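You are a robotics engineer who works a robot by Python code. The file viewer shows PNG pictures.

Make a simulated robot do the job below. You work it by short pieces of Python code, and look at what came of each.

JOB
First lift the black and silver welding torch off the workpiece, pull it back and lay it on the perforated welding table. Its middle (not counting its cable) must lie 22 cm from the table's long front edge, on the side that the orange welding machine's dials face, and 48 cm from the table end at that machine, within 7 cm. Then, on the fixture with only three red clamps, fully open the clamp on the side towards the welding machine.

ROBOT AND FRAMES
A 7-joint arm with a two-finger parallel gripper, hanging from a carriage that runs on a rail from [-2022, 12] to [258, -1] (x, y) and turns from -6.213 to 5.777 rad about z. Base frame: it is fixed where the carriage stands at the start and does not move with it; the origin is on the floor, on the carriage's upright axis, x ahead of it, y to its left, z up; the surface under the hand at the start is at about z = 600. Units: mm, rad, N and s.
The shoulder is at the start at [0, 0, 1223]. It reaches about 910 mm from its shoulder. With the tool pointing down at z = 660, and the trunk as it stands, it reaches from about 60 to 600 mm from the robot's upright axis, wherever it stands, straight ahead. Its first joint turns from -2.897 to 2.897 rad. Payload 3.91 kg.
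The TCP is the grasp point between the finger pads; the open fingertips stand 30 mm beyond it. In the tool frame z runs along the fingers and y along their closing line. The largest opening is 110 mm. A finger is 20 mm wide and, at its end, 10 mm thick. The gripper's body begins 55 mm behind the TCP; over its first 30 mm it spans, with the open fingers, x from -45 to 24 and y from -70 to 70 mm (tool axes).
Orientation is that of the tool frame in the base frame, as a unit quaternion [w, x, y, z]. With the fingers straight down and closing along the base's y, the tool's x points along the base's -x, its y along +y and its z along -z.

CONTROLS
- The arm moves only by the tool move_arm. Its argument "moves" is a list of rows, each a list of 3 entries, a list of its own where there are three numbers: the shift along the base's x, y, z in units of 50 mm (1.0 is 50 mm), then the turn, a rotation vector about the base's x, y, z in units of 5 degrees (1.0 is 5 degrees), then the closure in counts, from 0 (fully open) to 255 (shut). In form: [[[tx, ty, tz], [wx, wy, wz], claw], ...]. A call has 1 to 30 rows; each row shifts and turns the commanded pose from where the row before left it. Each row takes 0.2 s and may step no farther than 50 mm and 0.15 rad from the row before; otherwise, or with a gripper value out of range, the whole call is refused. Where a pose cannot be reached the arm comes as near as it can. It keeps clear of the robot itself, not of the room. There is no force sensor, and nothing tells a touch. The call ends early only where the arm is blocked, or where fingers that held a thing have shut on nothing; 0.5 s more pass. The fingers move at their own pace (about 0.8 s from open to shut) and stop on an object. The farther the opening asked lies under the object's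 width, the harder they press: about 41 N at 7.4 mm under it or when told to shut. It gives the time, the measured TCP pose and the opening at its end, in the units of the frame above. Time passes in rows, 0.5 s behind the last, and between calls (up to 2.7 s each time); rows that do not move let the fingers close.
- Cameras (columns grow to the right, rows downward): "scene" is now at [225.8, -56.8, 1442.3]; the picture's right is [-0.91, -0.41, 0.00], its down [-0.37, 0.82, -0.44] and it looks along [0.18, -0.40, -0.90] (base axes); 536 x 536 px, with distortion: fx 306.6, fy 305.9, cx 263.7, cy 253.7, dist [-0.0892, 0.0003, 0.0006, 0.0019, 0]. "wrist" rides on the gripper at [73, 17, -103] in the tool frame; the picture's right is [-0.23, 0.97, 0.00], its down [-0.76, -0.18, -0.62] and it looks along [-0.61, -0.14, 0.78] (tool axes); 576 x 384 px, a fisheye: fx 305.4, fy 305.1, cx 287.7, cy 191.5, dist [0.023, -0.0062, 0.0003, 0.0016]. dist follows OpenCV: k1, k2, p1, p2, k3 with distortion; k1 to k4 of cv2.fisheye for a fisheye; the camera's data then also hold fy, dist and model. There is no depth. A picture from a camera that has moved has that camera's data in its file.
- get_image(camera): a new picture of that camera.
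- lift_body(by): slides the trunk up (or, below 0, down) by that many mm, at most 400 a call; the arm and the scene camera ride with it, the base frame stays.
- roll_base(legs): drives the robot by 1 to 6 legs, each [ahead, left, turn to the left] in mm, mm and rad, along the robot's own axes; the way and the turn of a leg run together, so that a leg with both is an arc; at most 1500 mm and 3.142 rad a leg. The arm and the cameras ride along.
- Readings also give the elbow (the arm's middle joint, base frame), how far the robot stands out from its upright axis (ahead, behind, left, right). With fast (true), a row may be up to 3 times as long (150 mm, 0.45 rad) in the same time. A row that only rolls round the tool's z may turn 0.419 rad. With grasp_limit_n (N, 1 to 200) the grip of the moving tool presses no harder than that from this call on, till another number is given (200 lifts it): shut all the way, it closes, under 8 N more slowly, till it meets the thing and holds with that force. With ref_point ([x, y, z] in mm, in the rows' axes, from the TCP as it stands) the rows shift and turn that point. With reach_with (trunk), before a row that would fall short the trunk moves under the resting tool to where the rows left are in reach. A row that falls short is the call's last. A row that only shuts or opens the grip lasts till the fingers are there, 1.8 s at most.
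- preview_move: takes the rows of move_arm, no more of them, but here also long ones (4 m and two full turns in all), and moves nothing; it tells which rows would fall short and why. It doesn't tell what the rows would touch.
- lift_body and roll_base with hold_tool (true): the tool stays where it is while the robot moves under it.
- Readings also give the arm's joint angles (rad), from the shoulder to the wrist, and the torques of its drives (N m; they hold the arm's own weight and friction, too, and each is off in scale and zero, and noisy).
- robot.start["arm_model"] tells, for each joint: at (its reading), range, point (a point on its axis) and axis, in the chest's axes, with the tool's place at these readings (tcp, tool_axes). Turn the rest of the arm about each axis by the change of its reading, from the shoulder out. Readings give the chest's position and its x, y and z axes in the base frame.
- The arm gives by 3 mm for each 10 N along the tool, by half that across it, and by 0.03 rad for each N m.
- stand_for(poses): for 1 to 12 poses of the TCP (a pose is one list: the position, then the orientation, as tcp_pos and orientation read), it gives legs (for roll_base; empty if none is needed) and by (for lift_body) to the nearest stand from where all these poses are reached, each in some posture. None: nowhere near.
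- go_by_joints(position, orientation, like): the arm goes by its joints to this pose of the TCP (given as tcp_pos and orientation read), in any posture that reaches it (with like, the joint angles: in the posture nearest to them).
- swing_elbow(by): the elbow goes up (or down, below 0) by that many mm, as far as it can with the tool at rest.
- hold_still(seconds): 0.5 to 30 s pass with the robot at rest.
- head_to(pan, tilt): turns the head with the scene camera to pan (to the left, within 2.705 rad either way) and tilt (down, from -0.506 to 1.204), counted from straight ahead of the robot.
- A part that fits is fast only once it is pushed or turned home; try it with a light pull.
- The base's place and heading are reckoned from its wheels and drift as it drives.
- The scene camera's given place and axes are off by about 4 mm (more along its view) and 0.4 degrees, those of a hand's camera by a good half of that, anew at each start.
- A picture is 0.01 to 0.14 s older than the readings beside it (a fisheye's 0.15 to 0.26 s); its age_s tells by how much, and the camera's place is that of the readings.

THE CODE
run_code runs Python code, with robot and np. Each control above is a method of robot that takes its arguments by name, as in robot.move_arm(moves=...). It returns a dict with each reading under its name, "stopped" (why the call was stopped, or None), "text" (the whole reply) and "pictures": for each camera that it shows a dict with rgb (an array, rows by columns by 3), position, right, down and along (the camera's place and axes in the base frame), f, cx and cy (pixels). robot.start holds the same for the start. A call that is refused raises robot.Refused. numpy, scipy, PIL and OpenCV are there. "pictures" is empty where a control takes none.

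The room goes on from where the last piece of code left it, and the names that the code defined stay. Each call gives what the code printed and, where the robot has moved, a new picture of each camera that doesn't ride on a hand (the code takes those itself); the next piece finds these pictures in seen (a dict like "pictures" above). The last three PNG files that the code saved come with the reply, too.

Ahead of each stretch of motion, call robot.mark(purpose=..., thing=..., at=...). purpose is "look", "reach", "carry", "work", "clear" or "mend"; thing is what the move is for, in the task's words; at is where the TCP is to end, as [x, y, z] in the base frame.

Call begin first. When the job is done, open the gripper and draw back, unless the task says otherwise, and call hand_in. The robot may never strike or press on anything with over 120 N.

Request:
begin()

```text
The code runs in /workdir/runs/start0.
t: 0.0
tcp_pos: [243.1, -484.8, 1084.1]
orientation: [0.001, -0.001, 1.0, 0.0]
width: 109.9
joint angles: [0.421, 1.319, 1.119, 1.576, -1.295, -2.011, -1.876]
joint torques: [1.42, 20.82, -7.68, 2.34, -0.02, -0.03, 0.34]
elbow: [303.2, -173.3, 1151.8]
trunk travel left (down, up): [-146.0, 434.0]
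robot x, y, heading: [-3.9, -0.7, -0.001]
stands out: [380.0, 94.0, 94.0, 556.0]
chest position: [0.2, 0.7, 1223.8]
chest axes: [[1.0, 0.0, 0.0], [0.0, 1.0, 0.0], [0.0, 0.0, 1.0]]
head pan, tilt: [-1.145, 1.119]
at 0 s; pictures: scene
```

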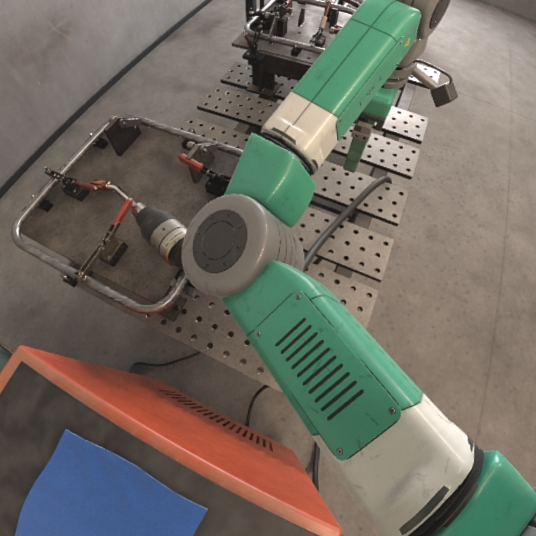

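```python
import json
from PIL import Image
s=robot.start
for k,v in s.items():
    if k!='pictures': print(k, v)
for k,v in s['pictures'].items():
    print(k,{a:b for a,b in v.items() if a!='rgb'})
w=robot.get_image(camera='wrist')
print(w['text'])
p=w['pictures']['wrist']
print({a:b for a,b in p.items() if a!='rgb'})
Image.fromarray(p['rgb']).resize((1152,768),Image.LANCZOS).save('w0.png')
Image.fromarray(s['pictures']['scene']['rgb']).resize((1072,1072),Image.LANCZOS).save('s0.png')
```

```text
stopped None
text t: 0.0
tcp_pos: [243.1, -484.8, 1084.1]
orientation: [0.001, -0.001, 1.0, 0.0]
width: 109.9
joint angles: [0.421, 1.319, 1.119, 1.576, -1.295, -2.011, -1.876]
joint torques: [1.42, 20.82, -7.68, 2.34, -0.02, -0.03, 0.34]
elbow: [303.2, -173.3, 1151.8]
trunk travel left (down, up): [-146.0, 434.0]
robot x, y, heading: [-3.9, -0.7, -0.001]
stands out: [380.0, 94.0, 94.0, 556.0]
chest position: [0.2, 0.7, 1223.8]
chest axes: [[1.0, 0.0, 0.0], [0.0, 1.0, 0.0], [0.0, 0.0, 1.0]]
head pan, tilt: [-1.145, 1.119]
t 0.0
tcp_pos [243.1, -484.8, 1084.1]
orientation [0.001, -0.001, 1.0, 0.0]
width 109.9
joint angles [0.421, 1.319, 1.119, 1.576, -1.295, -2.011, -1.876]
joint torques [1.42, 20.82, -7.68, 2.34, -0.02, -0.03, 0.34]
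elbow [303.2, -173.3, 1151.8]
trunk travel left (down, up) [-146.0, 434.0]
robot x, y, heading [-3.9, -0.7, -0.001]
stands out [380.0, 94.0, 94.0, 556.0]
chest position [0.2, 0.7, 1223.8]
chest axes [[1.0, 0.0, 0.0], [0.0, 1.0, 0.0], [0.0, 0.0, 1.0]]
head pan, tilt [-1.145, 1.119]
arm_model {'at': [0.42132, 1.32017, 1.11788, 1.57551, -1.29538, -2.0101, -1.87675], 'range': [[-2.86234, 2.86234], [-1.15192, 2.16421], [-2.56563, 2.56563], [0.03491, 2.56563], [-2.86234, 2.86234], [-2.00713, 2.00713], [-3.00197, 3.00197]], 'point': [[0.0, 0.0, 102.8], [0.0, 0.0, 0.0], [94.3, -42.3, -26.4], [304.3, -173.4, -72.3], [307.3, -283.5, -34.7], [243.4, -485.6, 64.9], [243.4, -485.6, -5.1]], 'axis': [[0.0, 0.0, -1.0], [-0.409, -0.9125, 0.0], [0.884, -0.3962, -0.248], [-0.3825, -0.3081, -0.8711], [-0.2729, -0.863, 0.4251], [-0.9535, 0.3015, -0.0001], [0.0002, 0.0002, -1.0]], 'slides': [False, False, False, False, False, False, False], 'tcp': [243.4, -485.6, -140.1], 'tool_axes': [[-1.0, 0.0004, -0.0002], [0.0004, 1.0, 0.0002], [0.0002, 0.0002, -1.0]]}
scene {'position': array([ 225.8,  -56.8, 1442.3]), 'right': array([-0.9106, -0.4133,  0.    ]), 'down': array([-0.3717,  0.8188, -0.4375]), 'along': array([ 0.1808, -0.3984, -0.8992]), 'f': 306.6, 'cx': 263.7, 'cy': 253.7, 'fy': 305.9, 'dist': array([-0.0892,  0.0003,  0.0006,  0.0019,  0.    ]), 'model': 'radial', 'age_s': 0.046}
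wrist {'position': array([ 170.9, -466.6, 1185.3]), 'right': array([ 2.284e-01,  9.736e-01, -8.000e-04]), 'down': array([ 0.7617, -0.1782,  0.6229]), 'along': array([ 0.6063, -0.1429, -0.7824]), 'f': 305.4, 'cx': 287.7, 'cy': 191.5, 'fy': 305.1, 'dist': array([ 0.023 , -0.0062,  0.0003,  0.0016]), 'model': 'fisheye', 'age_s': 0.234}
taken
{'position': array([ 170.9, -466.6, 1185.3]), 'right': array([ 2.284e-01,  9.736e-01, -8.000e-04]), 'down': array([ 0.7617, -0.1782,  0.6229]), 'along': array([ 0.6063, -0.1429, -0.7824]), 'f': 305.4, 'cx': 287.7, 'cy': 191.5, 'fy': 305.1, 'dist': array([ 0.023 , -0.0062,  0.0003,  0.0016]), 'model': 'fisheye', 'age_s': 0.234}
at 0 s; pictures: w0.png, s0.png
```

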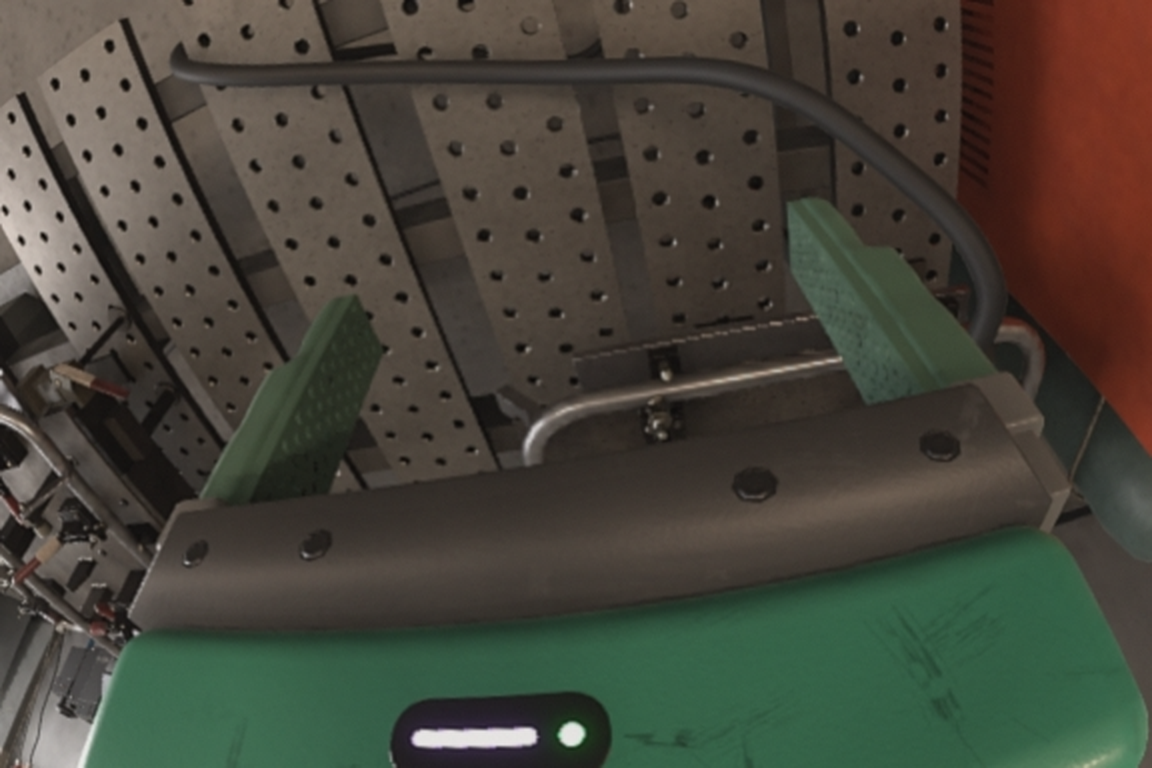

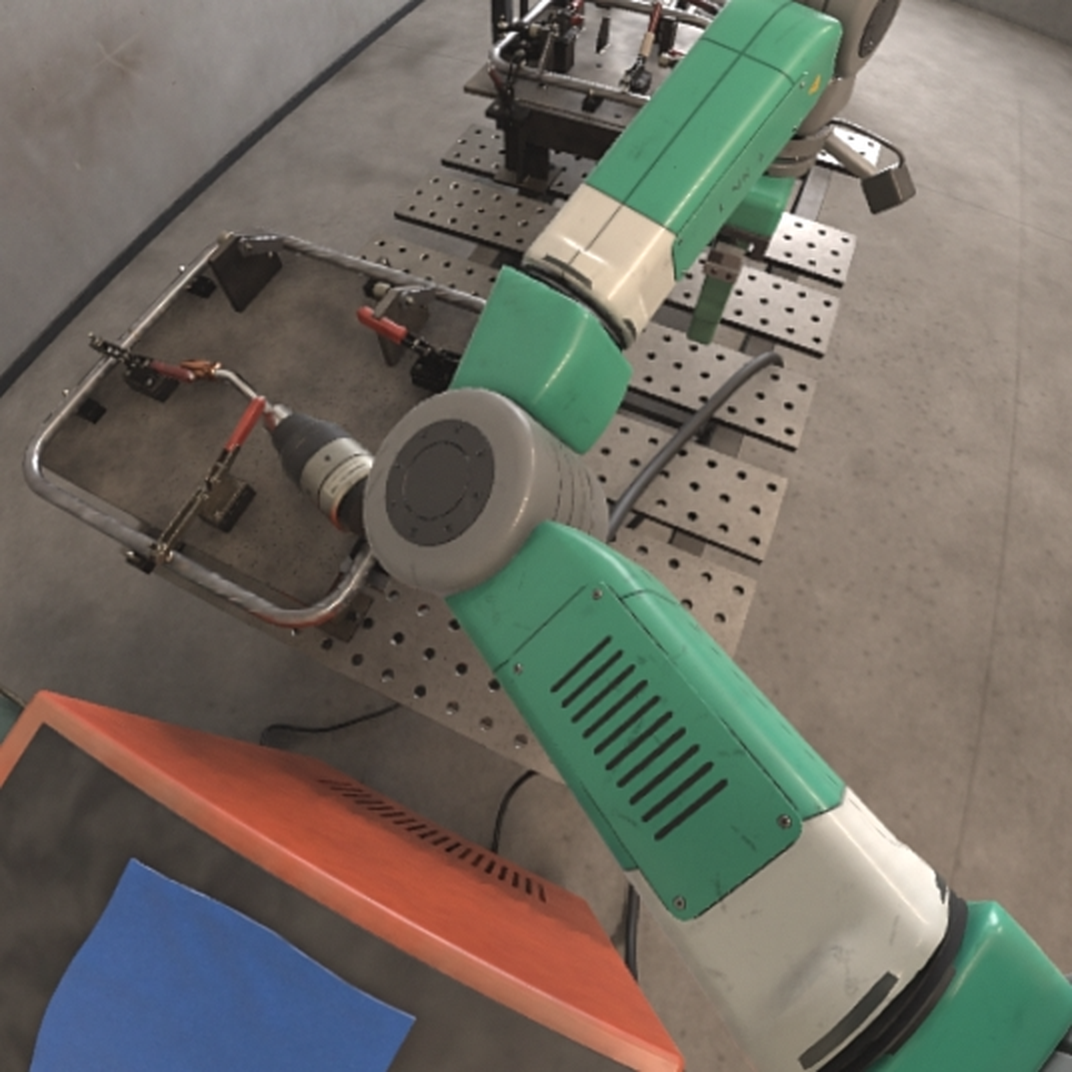

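```python
import cv2
from scipy.spatial.transform import Rotation as Rot
def Kof(p): return np.array([[p['f'],0,p['cx']],[0,p.get('fy',p['f']),p['cy']],[0,0,1.]])
def Rof(p): return np.array([p['right'],p['down'],p['along']],float)
def ray(p,u,v):
    pt=np.array([[[u,v]]],float)
    if p.get('model')=='fisheye':
        x=(u-p['cx'])/p['f'];y=(v-p['cy'])/p['fy'];td=np.hypot(x,y);k=p['dist'];t=td
        for i in range(20):
            t=td/(1+k[0]*t**2+k[1]*t**4+k[2]*t**6+k[3]*t**8)
        d=np.array([np.sin(t)*x/max(td,1e-9),np.sin(t)*y/max(td,1e-9),np.cos(t)])
    else:
        n=cv2.undistortPointsIter(pt,Kof(p),np.array(p['dist']),None,None,(3,100,1e-9))[0,0]
        d=np.array([n[0],n[1],1.])
    d=Rof(p).T@d
    return d/np.linalg.norm(d)
def onz(p,u,v,z):
    d=ray(p,u,v);o=np.array(p['position'])
    return o+d*(z-o[2])/d[2]
def proj(p,P):
    P=np.atleast_2d(np.array(P,float));c=(P-np.array(p['position']))@Rof(p).T
    k=p['dist']
    if p.get('model')=='fisheye':
        r=np.hypot(c[:,0],c[:,1]);t=np.arctan2(r,c[:,2]);td=t*(1+k[0]*t**2+k[1]*t**4+k[2]*t**6+k[3]*t**8)
        x=td*c[:,0]/np.maximum(r,1e-9);y=td*c[:,1]/np.maximum(r,1e-9)
    else:
        zz=np.where(c[:,2]>1,c[:,2],np.nan)
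        a=c[:,0]/zz;b=c[:,1]/zz;r2=a*a+b*b
        r2=np.where(r2<3,r2,np.nan)
        s_=1+k[0]*r2+k[1]*r2**2+k[4]*r2**3
        x=a*s_+2*k[2]*a*b+k[3]*(r2+2*a*a);y=b*s_+k[2]*(r2+2*b*b)+2*k[3]*a*b
    return np.stack([p['f']*x+p['cx'],p['fy']*y+p['cy']],1)
def tri(obs):
    A=np.zeros((3,3));b=np.zeros(3);L=[]
    for p,u,v in obs:
        d=ray(p,u,v);o=np.array(p['position']);M=np.eye(3)-np.outer(d,d);A+=M;b+=M@o;L.append((o,M))
    X=np.linalg.solve(A,b)
    return X,[round(float(np.linalg.norm(M@(X-o))),1) for o,M in L]
def ortho(p,z,xr,yr,res=1.0,name=None,grid=100):
    # picture: up=+x, left=+y
    xs=np.arange(xr[1],xr[0],-res);ys=np.arange(yr[1],yr[0],-res)
    X,Y=np.meshgrid(xs,ys,indexing='ij')
    uv=np.nan_to_num(proj(p,np.stack([X.ravel(),Y.ravel(),np.full(X.size,z)],1)),nan=-10).astype(np.float32)
    im=cv2.remap(p['rgb'],uv[:,0].reshape(X.shape),uv[:,1].reshape(X.shape),cv2.INTER_CUBIC)
    ov=im.copy()
    for x in range(int(np.ceil(xr[0]/grid))*grid,xr[1]+1,grid):
        r=int((xr[1]-x)/res);cv2.line(ov,(0,r),(im.shape[1],r),(0,255,255),1)
    for y in range(int(np.ceil(yr[0]/grid))*grid,yr[1]+1,grid):
        c=int((yr[1]-y)/res);cv2.line(ov,(c,0),(c,im.shape[0]),(0,255,255),1)
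    im=cv2.addWeighted(im,0.75,ov,0.25,0)
    for x in range(int(np.ceil(xr[0]/grid))*grid,xr[1]+1,grid):
        r=int((xr[1]-x)/res);cv2.putText(im,'x%d'%x,(2,r-2),0,0.4,(255,255,0),1)
    for y in range(int(np.ceil(yr[0]/grid))*grid,yr[1]+1,grid):
        c=int((yr[1]-y)/res);cv2.putText(im,'y%d'%y,(c+2,12),0,0.4,(255,255,0),1)
    if name: Image.fromarray(im).save(name)
    return im
def crop(p,u0,v0,u1,v1,sc,name,gamma=1.0,pts=None,tick=10):
    im=p['rgb'][v0:v1,u0:u1]
    im=(255*(im/255.)**gamma).astype(np.uint8)
    im=cv2.resize(im,None,fx=sc,fy=sc,interpolation=cv2.INTER_CUBIC)
    for u in range(int(np.ceil(u0/tick))*tick,u1,tick):
        c=int((u-u0+.5)*sc);cv2.line(im,(c,0),(c,6),(255,255,0),1)
        if u%(2*tick)==0: cv2.putText(im,str(u),(c-10,18),0,0.4,(255,255,0),1)
    for v in range(int(np.ceil(v0/tick))*tick,v1,tick):
        r=int((v-v0+.5)*sc);cv2.line(im,(0,r),(6,r),(255,255,0),1)
        if v%(2*tick)==0: cv2.putText(im,str(v),(8,r+4),0,0.4,(255,255,0),1)
    if pts is not None:
        for q in proj(p,pts):
            if np.all(np.isfinite(q)): cv2.circle(im,(int((q[0]-u0+.5)*sc),int((q[1]-v0+.5)*sc)),2,(0,255,255),-1)
    if name: Image.fromarray(im).save(name)
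    return im
S0=robot.start['pictures']['scene'];W0=p
ortho(S0,600,(-200,1000),(-1100,200),1.2,'o0.png')
ortho(W0,600,(-200,1000),(-1100,200),1.2,'o1.png')
crop(S0,0,100,260,340,4,'c0.png',0.8)
```

```text
at 0 s; pictures: o0.png, o1.png, c0.png
```

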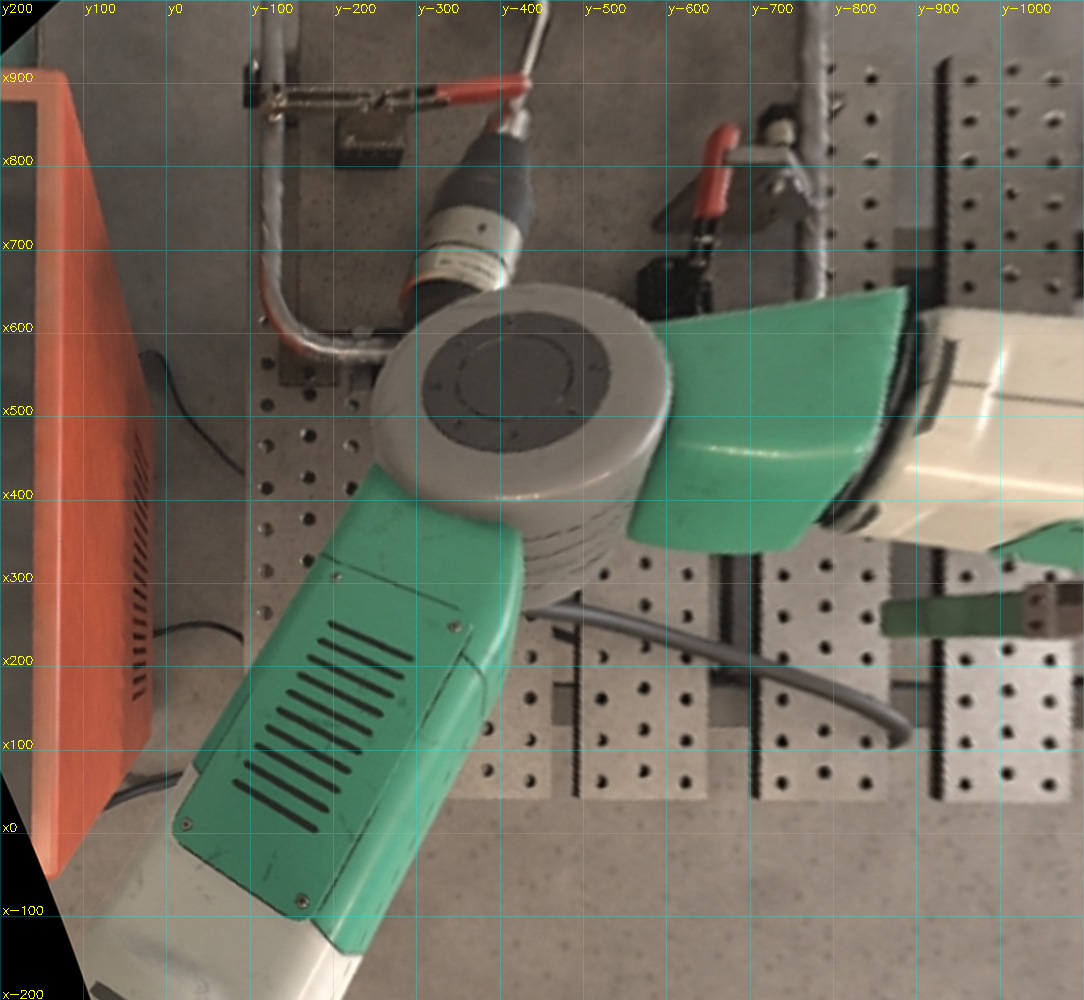

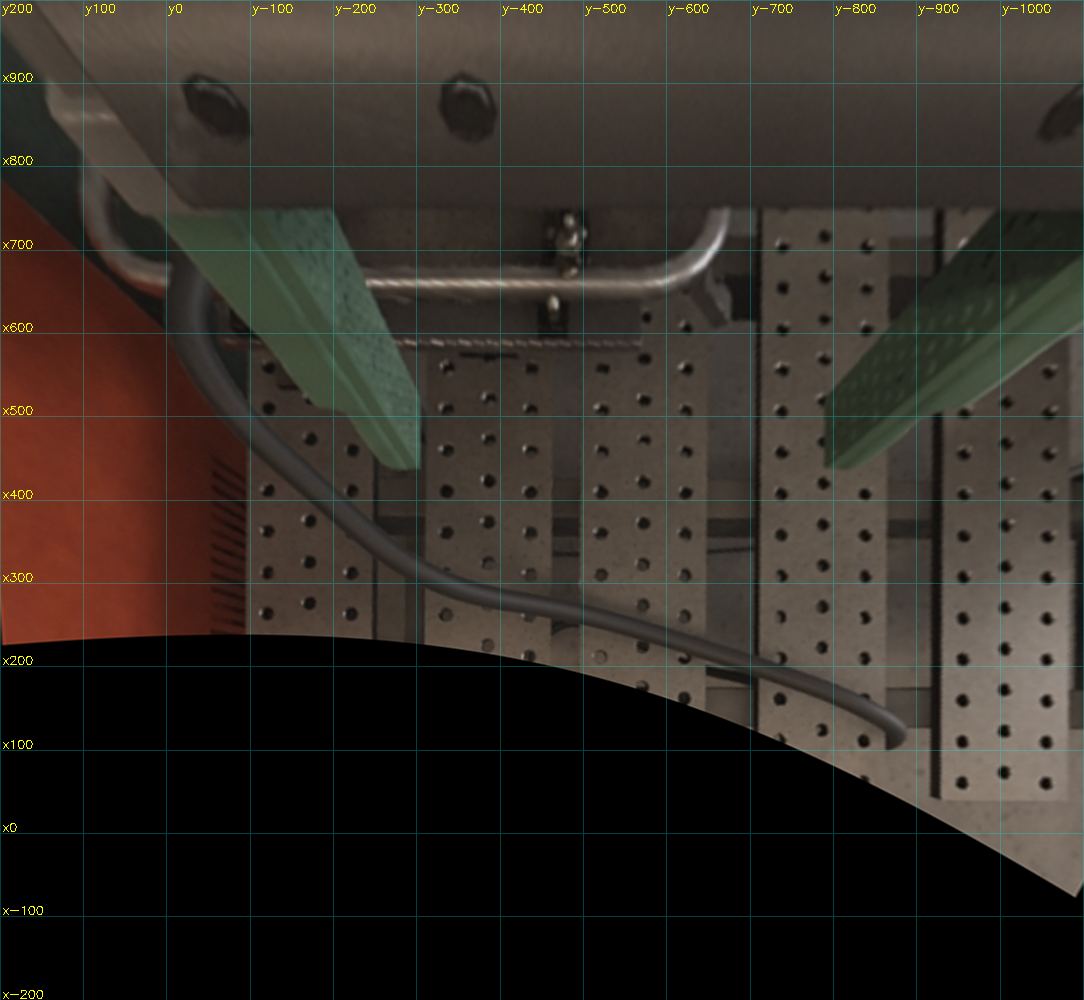

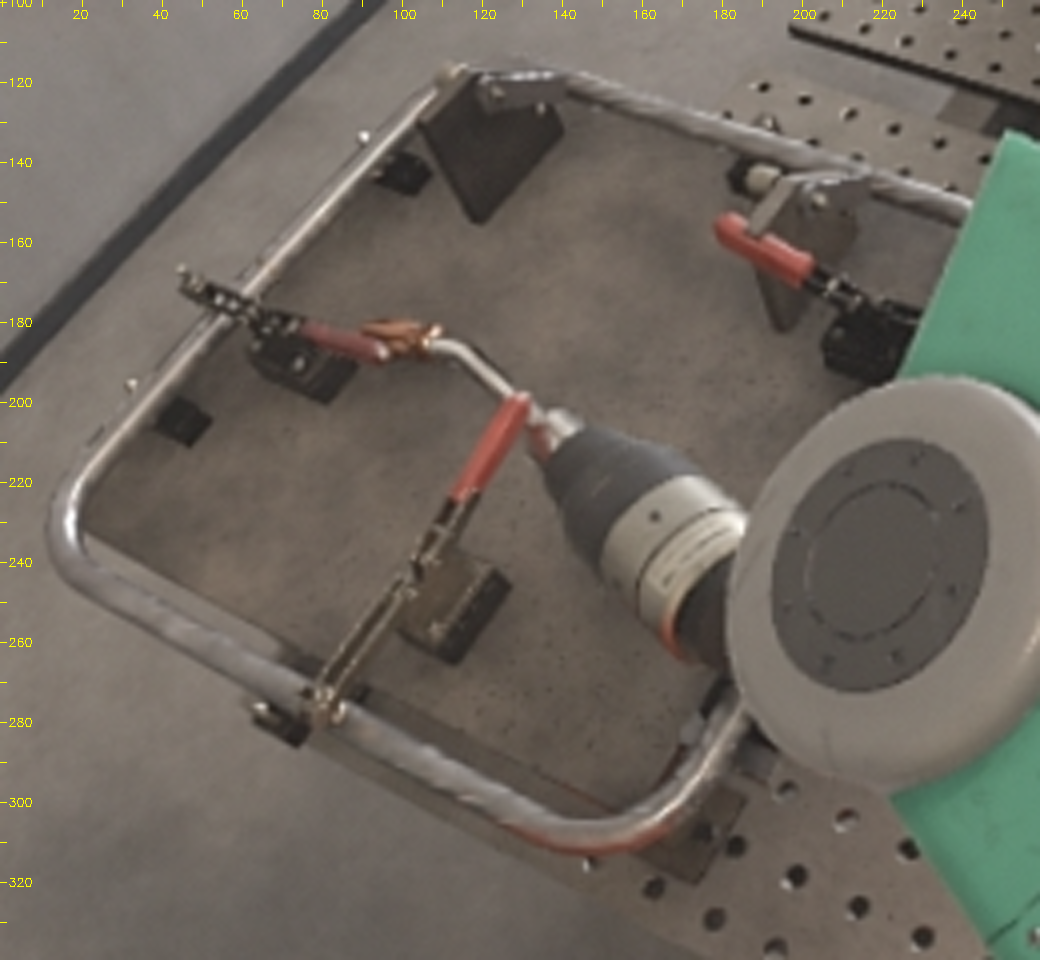

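```python
def rows_lin(d,rv,claw,n=None,step=40,astep=0.12):
    d=np.array(d,float);rv=np.array(rv,float)
    if n is None: n=int(max(1,np.ceil(np.linalg.norm(d)/step),np.ceil(np.linalg.norm(rv)/astep)))
    return [[list(map(float,d/n/50)),list(map(float,np.degrees(rv)/n/5)),claw] for i in range(n)]
r=robot.preview_move(moves=rows_lin([230,220,-20],[0,0,np.radians(-19)],0))
print(r)
q=lambda R:(lambda a:[a[3],a[0],a[1],a[2]])(Rot.from_matrix(R).as_quat())
Rd=np.diag([-1.,1,-1])
Rz=lambda a:Rot.from_euler('z',a,degrees=True).as_matrix()
print(robot.stand_for(poses=[[560,-275,820]+q(Rz(-19)@Rd),[230,-560,650]+q(Rz(-19)@Rd),[700,-300,850]+q(Rz(-90)@Rd)]))
crop(W0,330,0,576,300,4,'c1.png',0.7)
crop(S0,200,0,460,240,4,'c2.png',0.8)
```

```text
{'stopped': None, 'text': 'every row is in reach', 'every row is in reach': '', 'pictures': {}}
{'stopped': None, 'text': 'legs: [[229.7, -1.3, 0.0]]\nby: -100.0', 'legs': [[229.7, -1.3, 0.0]], 'by': -100.0, 'pictures': {}}
at 0 s; pictures: scene, c1.png, c2.png
```

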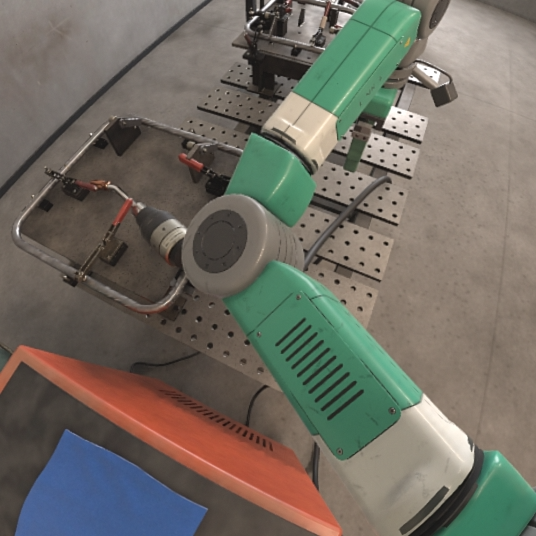

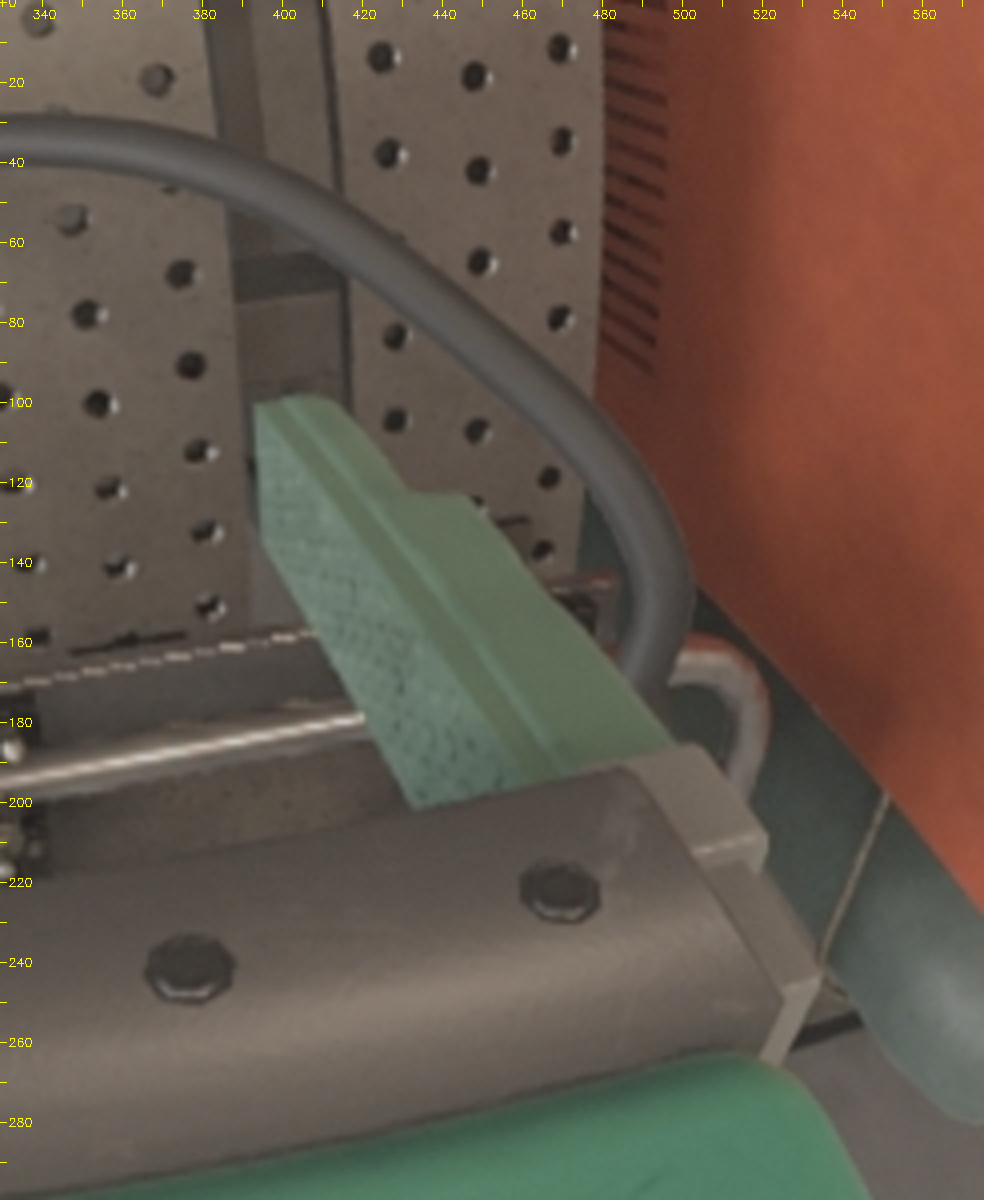

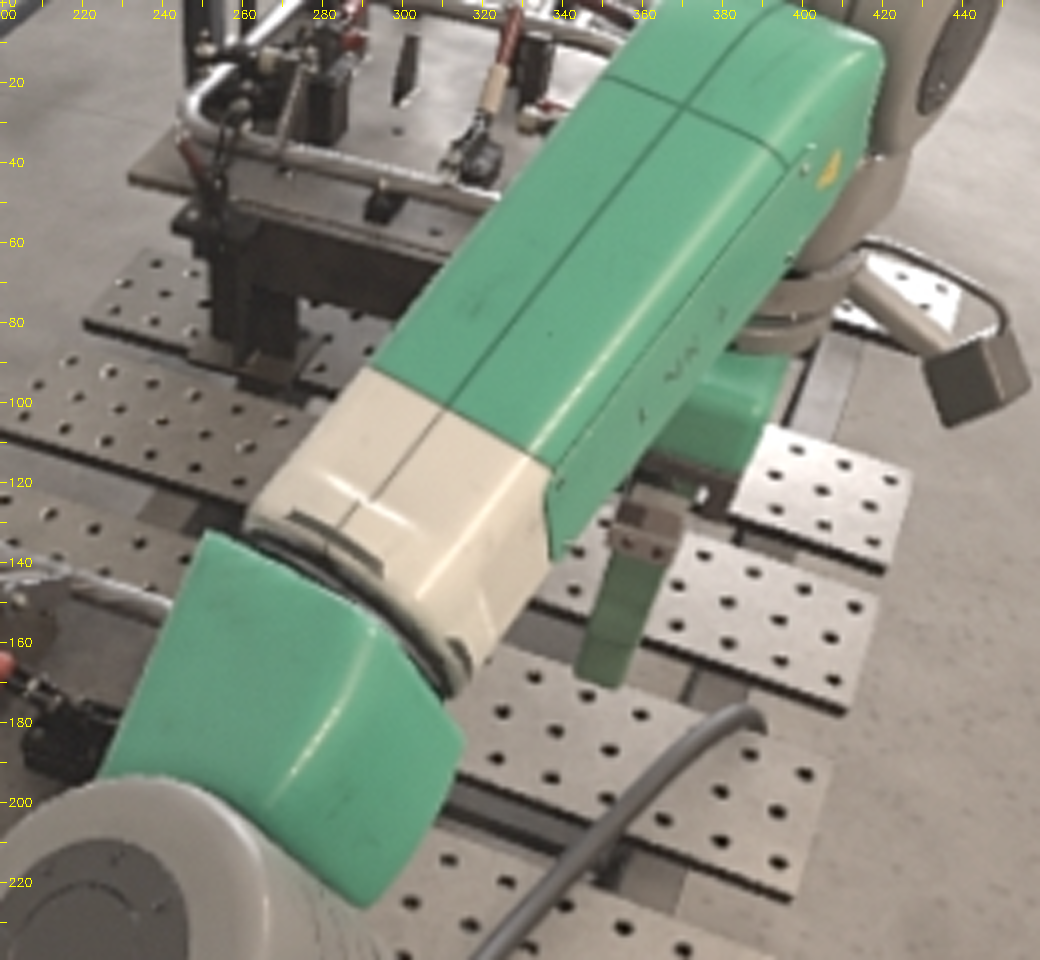

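```python
for uv in [(505,148),(540,186),(575,226)]:
    d=ray(W0,*uv);print('w',np.degrees(np.arctan2(d[1],d[0])))
for uv in [(19,346),(90,361),(165,379)]:
    d=ray(S0,*uv);print('s',np.degrees(np.arctan2(d[1],d[0])))
d1=ray(W0,540,186);d2=ray(S0,19,346)
t=np.linalg.solve(np.array([d1[:2],-d2[:2]]).T,(S0['position']-W0['position'])[:2])
X=S0['position']+t[1]*d2;print(X)
print(onz(S0,341,528,X[2]),onz(S0,292,450,100),onz(S0,170,381,100))
```

```text
w 47.08592659293167
w 47.131501464724856
w 47.54851597611413
s 15.051413086682956
s 14.168608873565029
s 14.243328793485666
[659.56245193  59.84357142 910.6004482 ]
[ 51.51986053  61.06047436 910.6004482 ] [ 52.21091669  65.99818175 100.        ] [606.77828223  43.40206745 100.        ]
at 0 s; pictures: none, as the robot has not moved
```

```python
def show(r):
    print({k:r.get(k) for k in ['stopped','tcp_pos','orientation','width','joint angles','joint torques','elbow','robot x, y, heading','chest position']})
def pic(c): return robot.get_image(camera=c)['pictures'][c]
robot.mark(purpose='reach',thing='welding torch',at=[443,-486,1084])
r=robot.roll_base(legs=[[200,-1.1,0]]);show(r)
S1=pic('scene');W1=pic('wrist')
crop(S1,0,0,536,536,2,'s1.png',0.85);crop(W1,0,0,576,384,2,'w1.png',0.75)
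```

```text
{'stopped': None, 'tcp_pos': [441.8, -487.2, 1083.9], 'orientation': [0.001, -0.001, 1.0, 0.0], 'width': 109.9, 'joint angles': [0.421, 1.319, 1.117, 1.576, -1.295, -2.011, -1.876], 'joint torques': [0.07, 20.42, -7.76, 2.62, -0.02, -0.12, 0.31], 'elbow': [501.0, -172.2, 1147.7], 'robot x, y, heading': [197.9, -4.4, 0.004], 'chest position': [197.2, -1.4, 1223.7]}
at 2 s; pictures: scene, s1.png, w1.png
```

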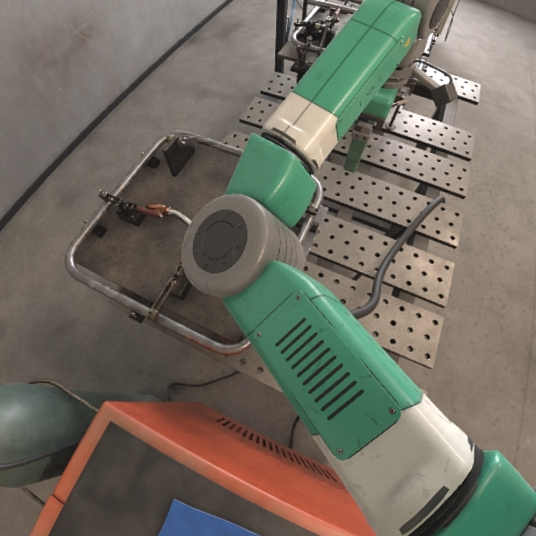

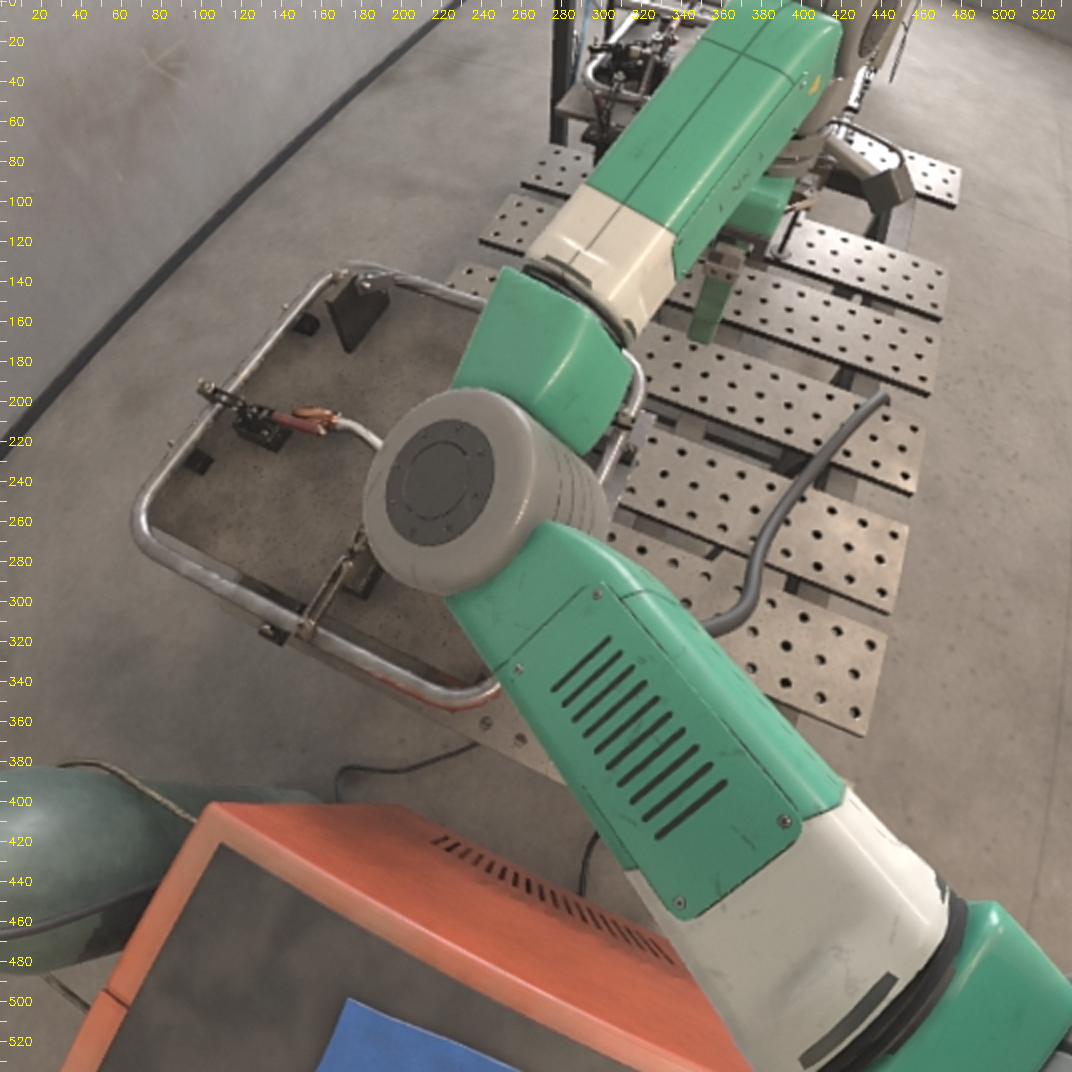

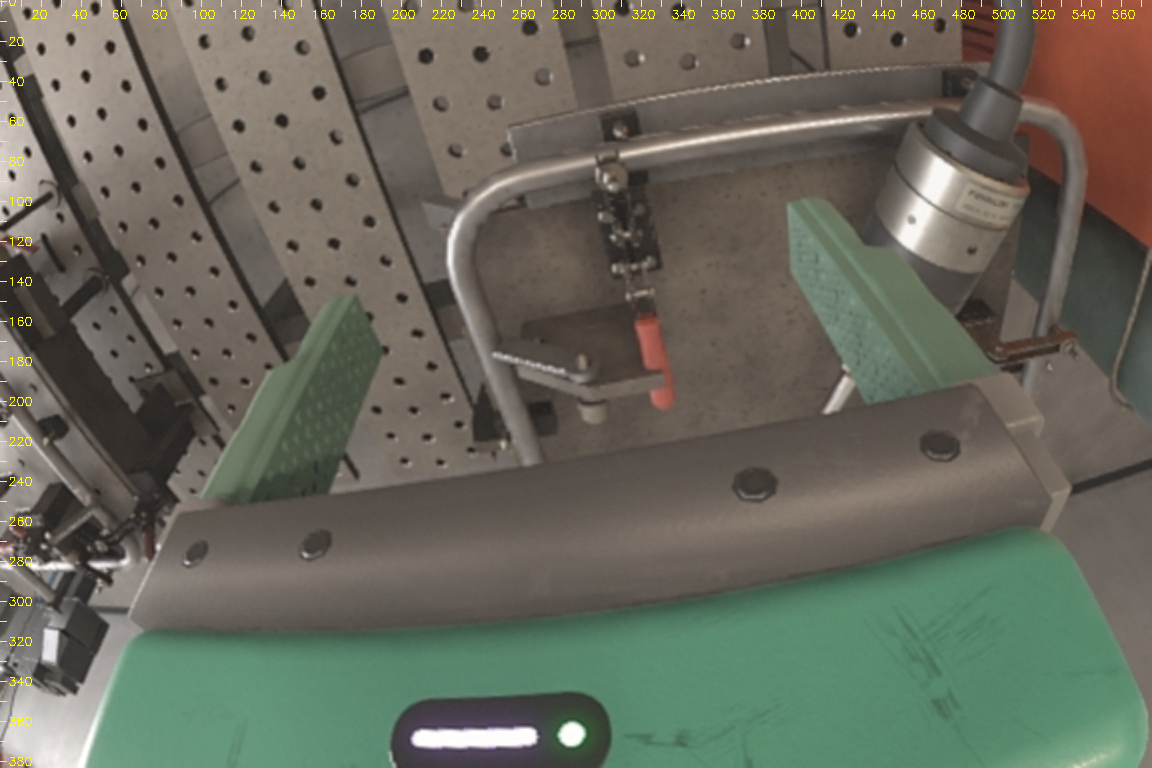

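```python
crop(W1,390,10,560,220,5,'c1.png',0.7)
crop(S0,70,165,200,290,8,'c2.png',0.8)
crop(S1,85,175,205,330,7,'c3.png',0.8)
```

```text
at 2 s; pictures: c1.png, c2.png, c3.png
```

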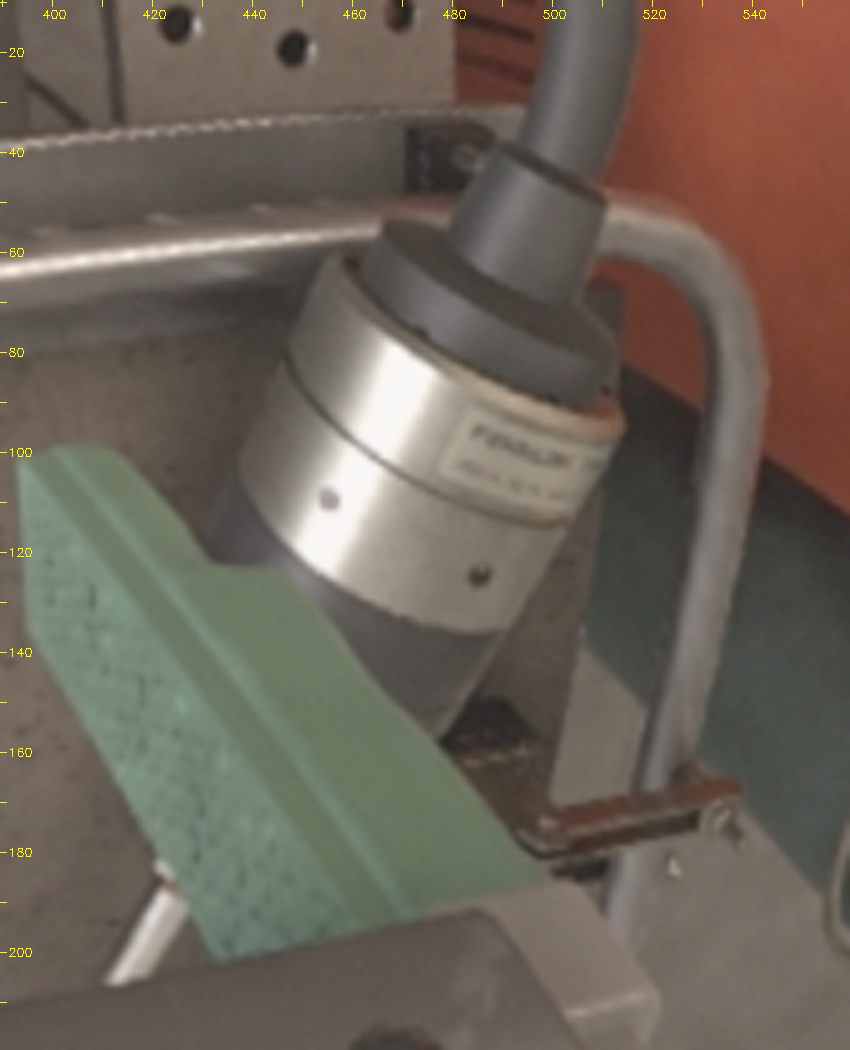

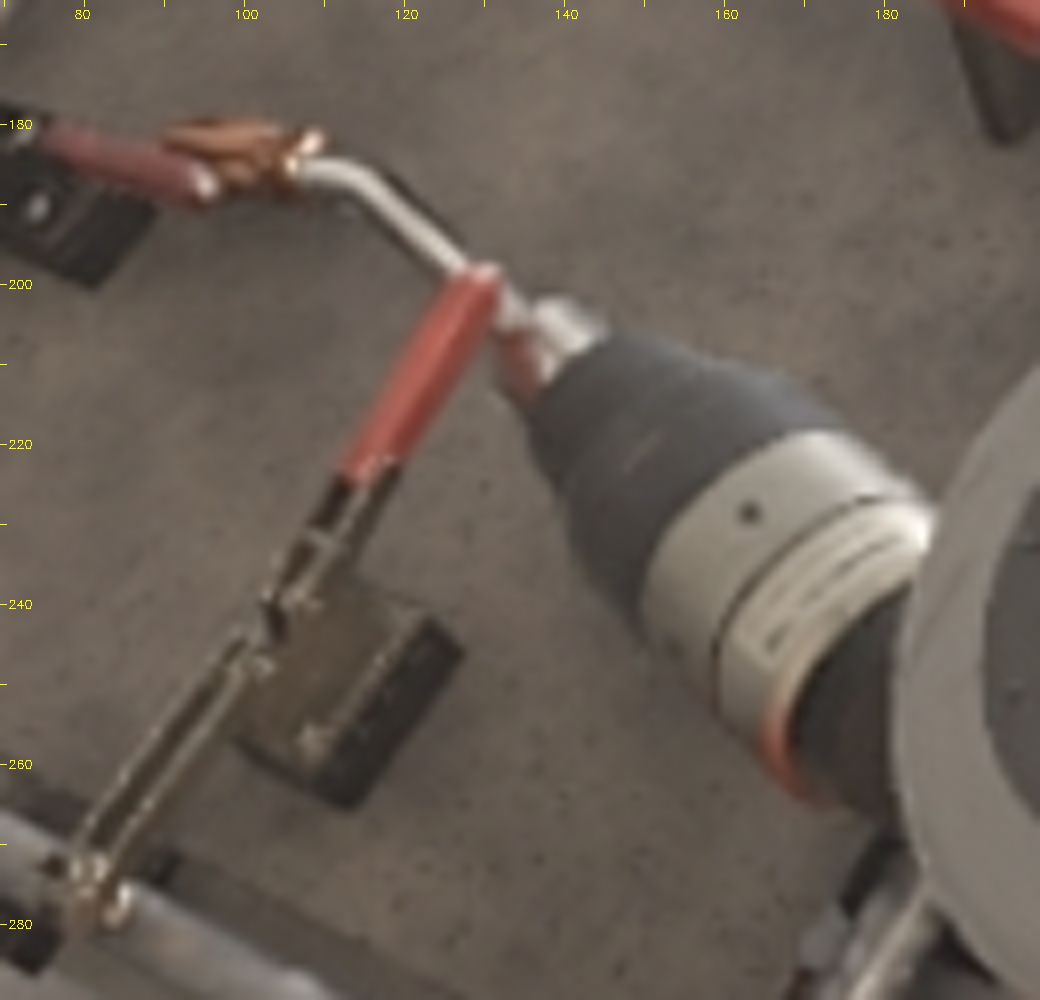

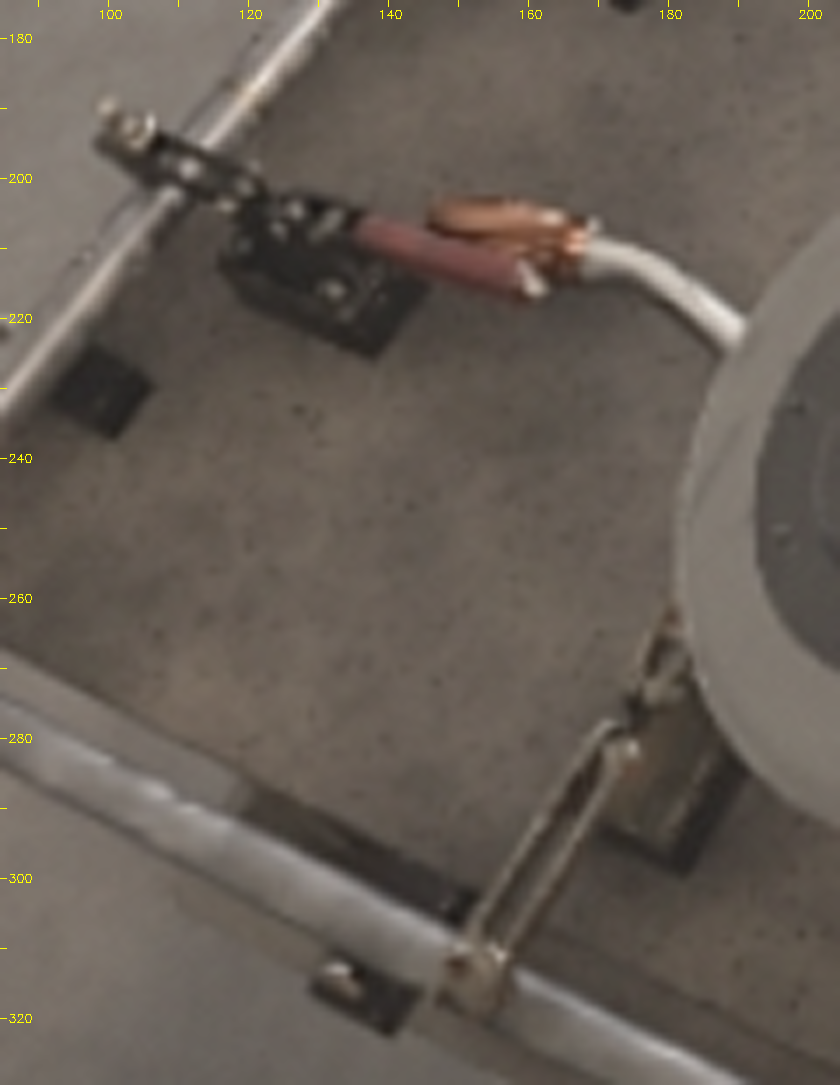

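```python
np.set_printoptions(precision=1,suppress=True)
print('nozzle tip',tri([(S0,90,182),(S1,146,205.5)]))
print('nozzle base',tri([(S0,107,185),(S1,168,210)]))
print('far handle tip',tri([(S0,95,187.5),(S1,160.5,214.5)]))
print('far handle base',tri([(S0,75.5,182),(S1,136,207.5)]))
print('clamp pivot',tri([(S0,102,247.5),(S1,173.5,281.5),(W1,498.5,174)]))
print('clamp bolt',tri([(S0,81,276),(S1,152,314),(W1,533,172.5)]))
print('block corner',tri([(S0,112.5,265.5),(S1,182,299.5)]))
print('screw A',tri([(S0,163.3,228.5),(W1,485.3,124.2)]))
print('screw B',tri([(S0,163.3,228.5),(W1,455.2,109)]))
print('body ctr',tri([(S0,169.5,240),(W1,474,96)]))
print('pin',tri([(S0,65,276.5),(S1,133,313.5),(W1,524.5,183)]))
print('near handle tip',tri([(S0,180,156),(W1,331,201)]))
print('near handle base',tri([(S0,201,167),(W1,322,158)]))
```

```text
nozzle tip (array([ 896.9, -350.3,  784.8]), [0.5, 0.5])
nozzle base (array([ 818.4, -349.6,  810.8]), [0.2, 0.2])
far handle tip (array([ 797.3, -309.2,  859.2]), [0.3, 0.3])
far handle base (array([ 871.7, -307.7,  846.5]), [0.1, 0.1])
clamp pivot (array([ 688.4, -185.7,  836.5]), [2.3, 4.1, 6.3])
clamp bolt (array([ 692.9, -107.8,  837.9]), [2.2, 2.5, 1.1])
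block corner (array([ 675. , -169. ,  785.8]), [0.2, 0.2])
screw A (array([ 550.5, -266.5,  892.3]), [2.4, 2.4])
screw B (array([ 562.7, -282.3,  847.2]), [15.1, 15.1])
body ctr (array([ 536.6, -261. ,  854.9]), [8.8, 8.8])
pin (array([744.6, -92.6, 810.5]), [2.2, 1.5, 3.6])
near handle tip (array([ 643. , -471.1,  870.3]), [1.9, 1.9])
near handle base (array([ 584.2, -472. ,  853.9]), [3.3, 3.3])
at 2 s; pictures: none, as the robot has not moved
```

```python
cur=dict(p=np.array(r['tcp_pos'],float),R=Rd.copy())
def Rq(o): return Rot.from_quat([o[1],o[2],o[3],o[0]]).as_matrix()
def plan(wps,claw,step=35,astep=0.11,start=None):
    p0,R0=(cur['p'],cur['R']) if start is None else start
    rows=[]
    for w in wps:
        p1=np.array(w[0],float);R1=w[1];st=w[2] if len(w)>2 else step
        c=w[3] if len(w)>3 else claw
        rows+=rows_lin(p1-p0,Rot.from_matrix(R1@R0.T).as_rotvec(),c,step=st,astep=astep)
        p0,R0=p1,R1
    return rows
def go(wps,claw,step=35,astep=0.11,**kw):
    global r
    rows=plan(wps,claw,step,astep)
    pv=robot.preview_move(moves=rows)
    if 'every row is in reach' not in pv['text']:
        print('PREVIEW',pv['text']);return None
    r=robot.move_arm(moves=rows,**kw);show(r)
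    cur['p']=np.array(wps[-1][0],float);cur['R']=wps[-1][1]
    if r['stopped']: print(r['text'])
    return r
robot.mark(purpose='reach',thing='welding torch',at=[520,-258,1060])
go([([520,-258,1060],Rz(-20)@Rd)],0)
S2=pic('scene');W2=pic('wrist')
crop(S2,0,0,536,536,2,'s1.png',0.85);crop(W2,0,0,576,384,2,'w1.png',0.75)
```

```text
{'stopped': None, 'tcp_pos': [519.2, -258.9, 1060.8], 'orientation': [0.001, 0.175, 0.985, 0.0], 'width': 109.9, 'joint angles': [-0.346, 1.559, 1.447, 2.1, -1.621, -1.684, -1.407], 'joint torques': [-0.31, 15.8, -7.85, 0.13, 0.13, -0.06, 0.33], 'elbow': [544.3, 87.4, 1223.7], 'robot x, y, heading': [197.7, -0.4, 0.004], 'chest position': [198.7, -0.7, 1222.9]}
at 4 s; pictures: scene, s1.png, w1.png
```

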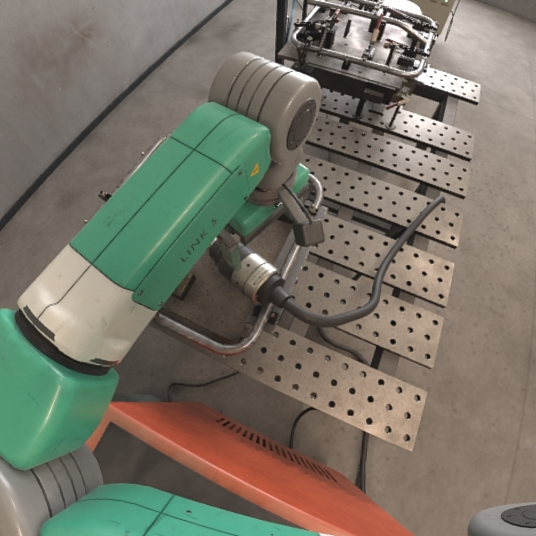

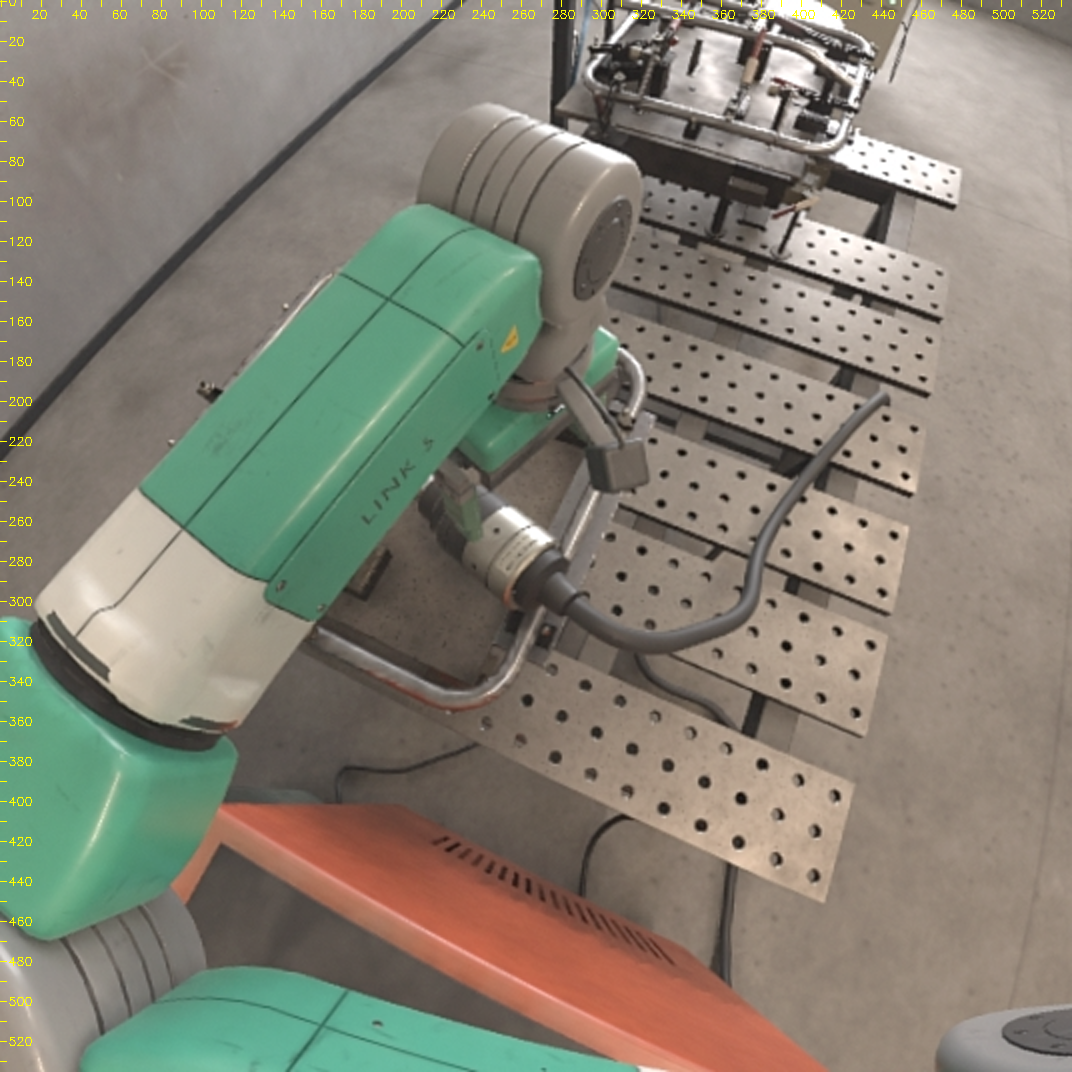

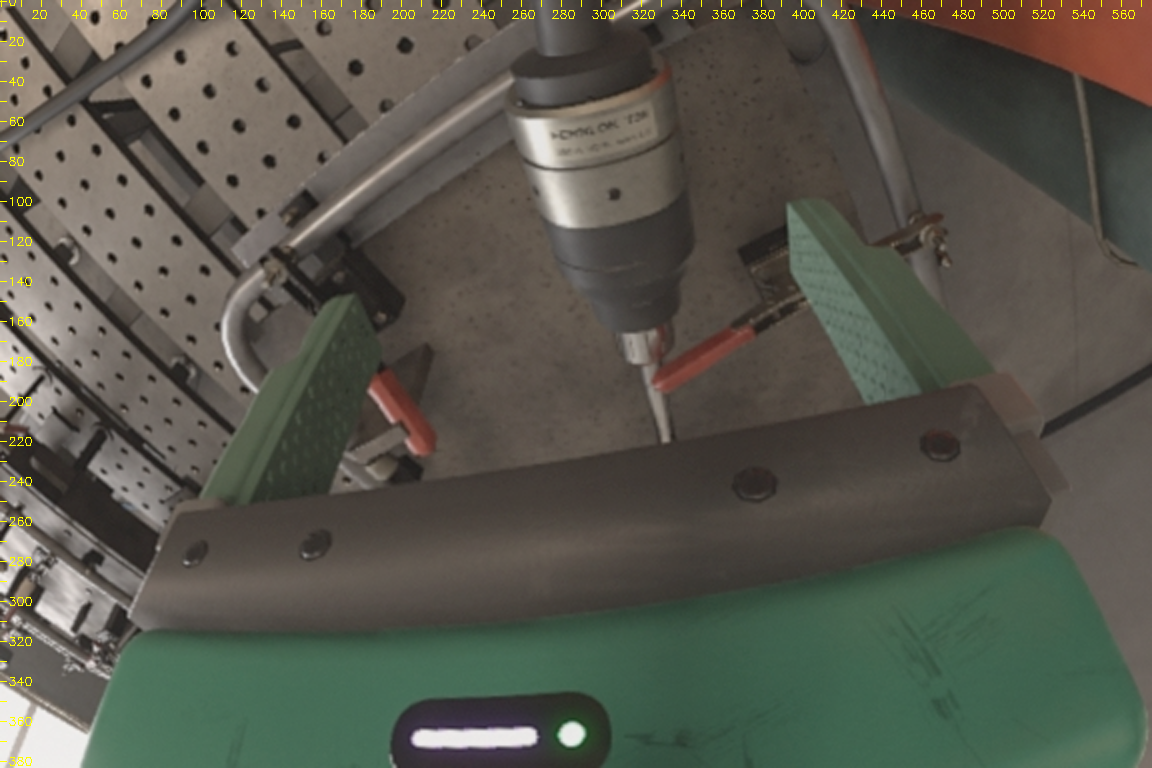

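```python
crop(W2,230,0,430,230,5,'c1.png',0.7)
crop(S2,195,225,315,335,8,'c2.png',0.8)
ortho(S2,600,(-50,700),(-1000,50),1.0,'o0.png')
```

```text
at 4 s; pictures: c1.png, c2.png, o0.png
```

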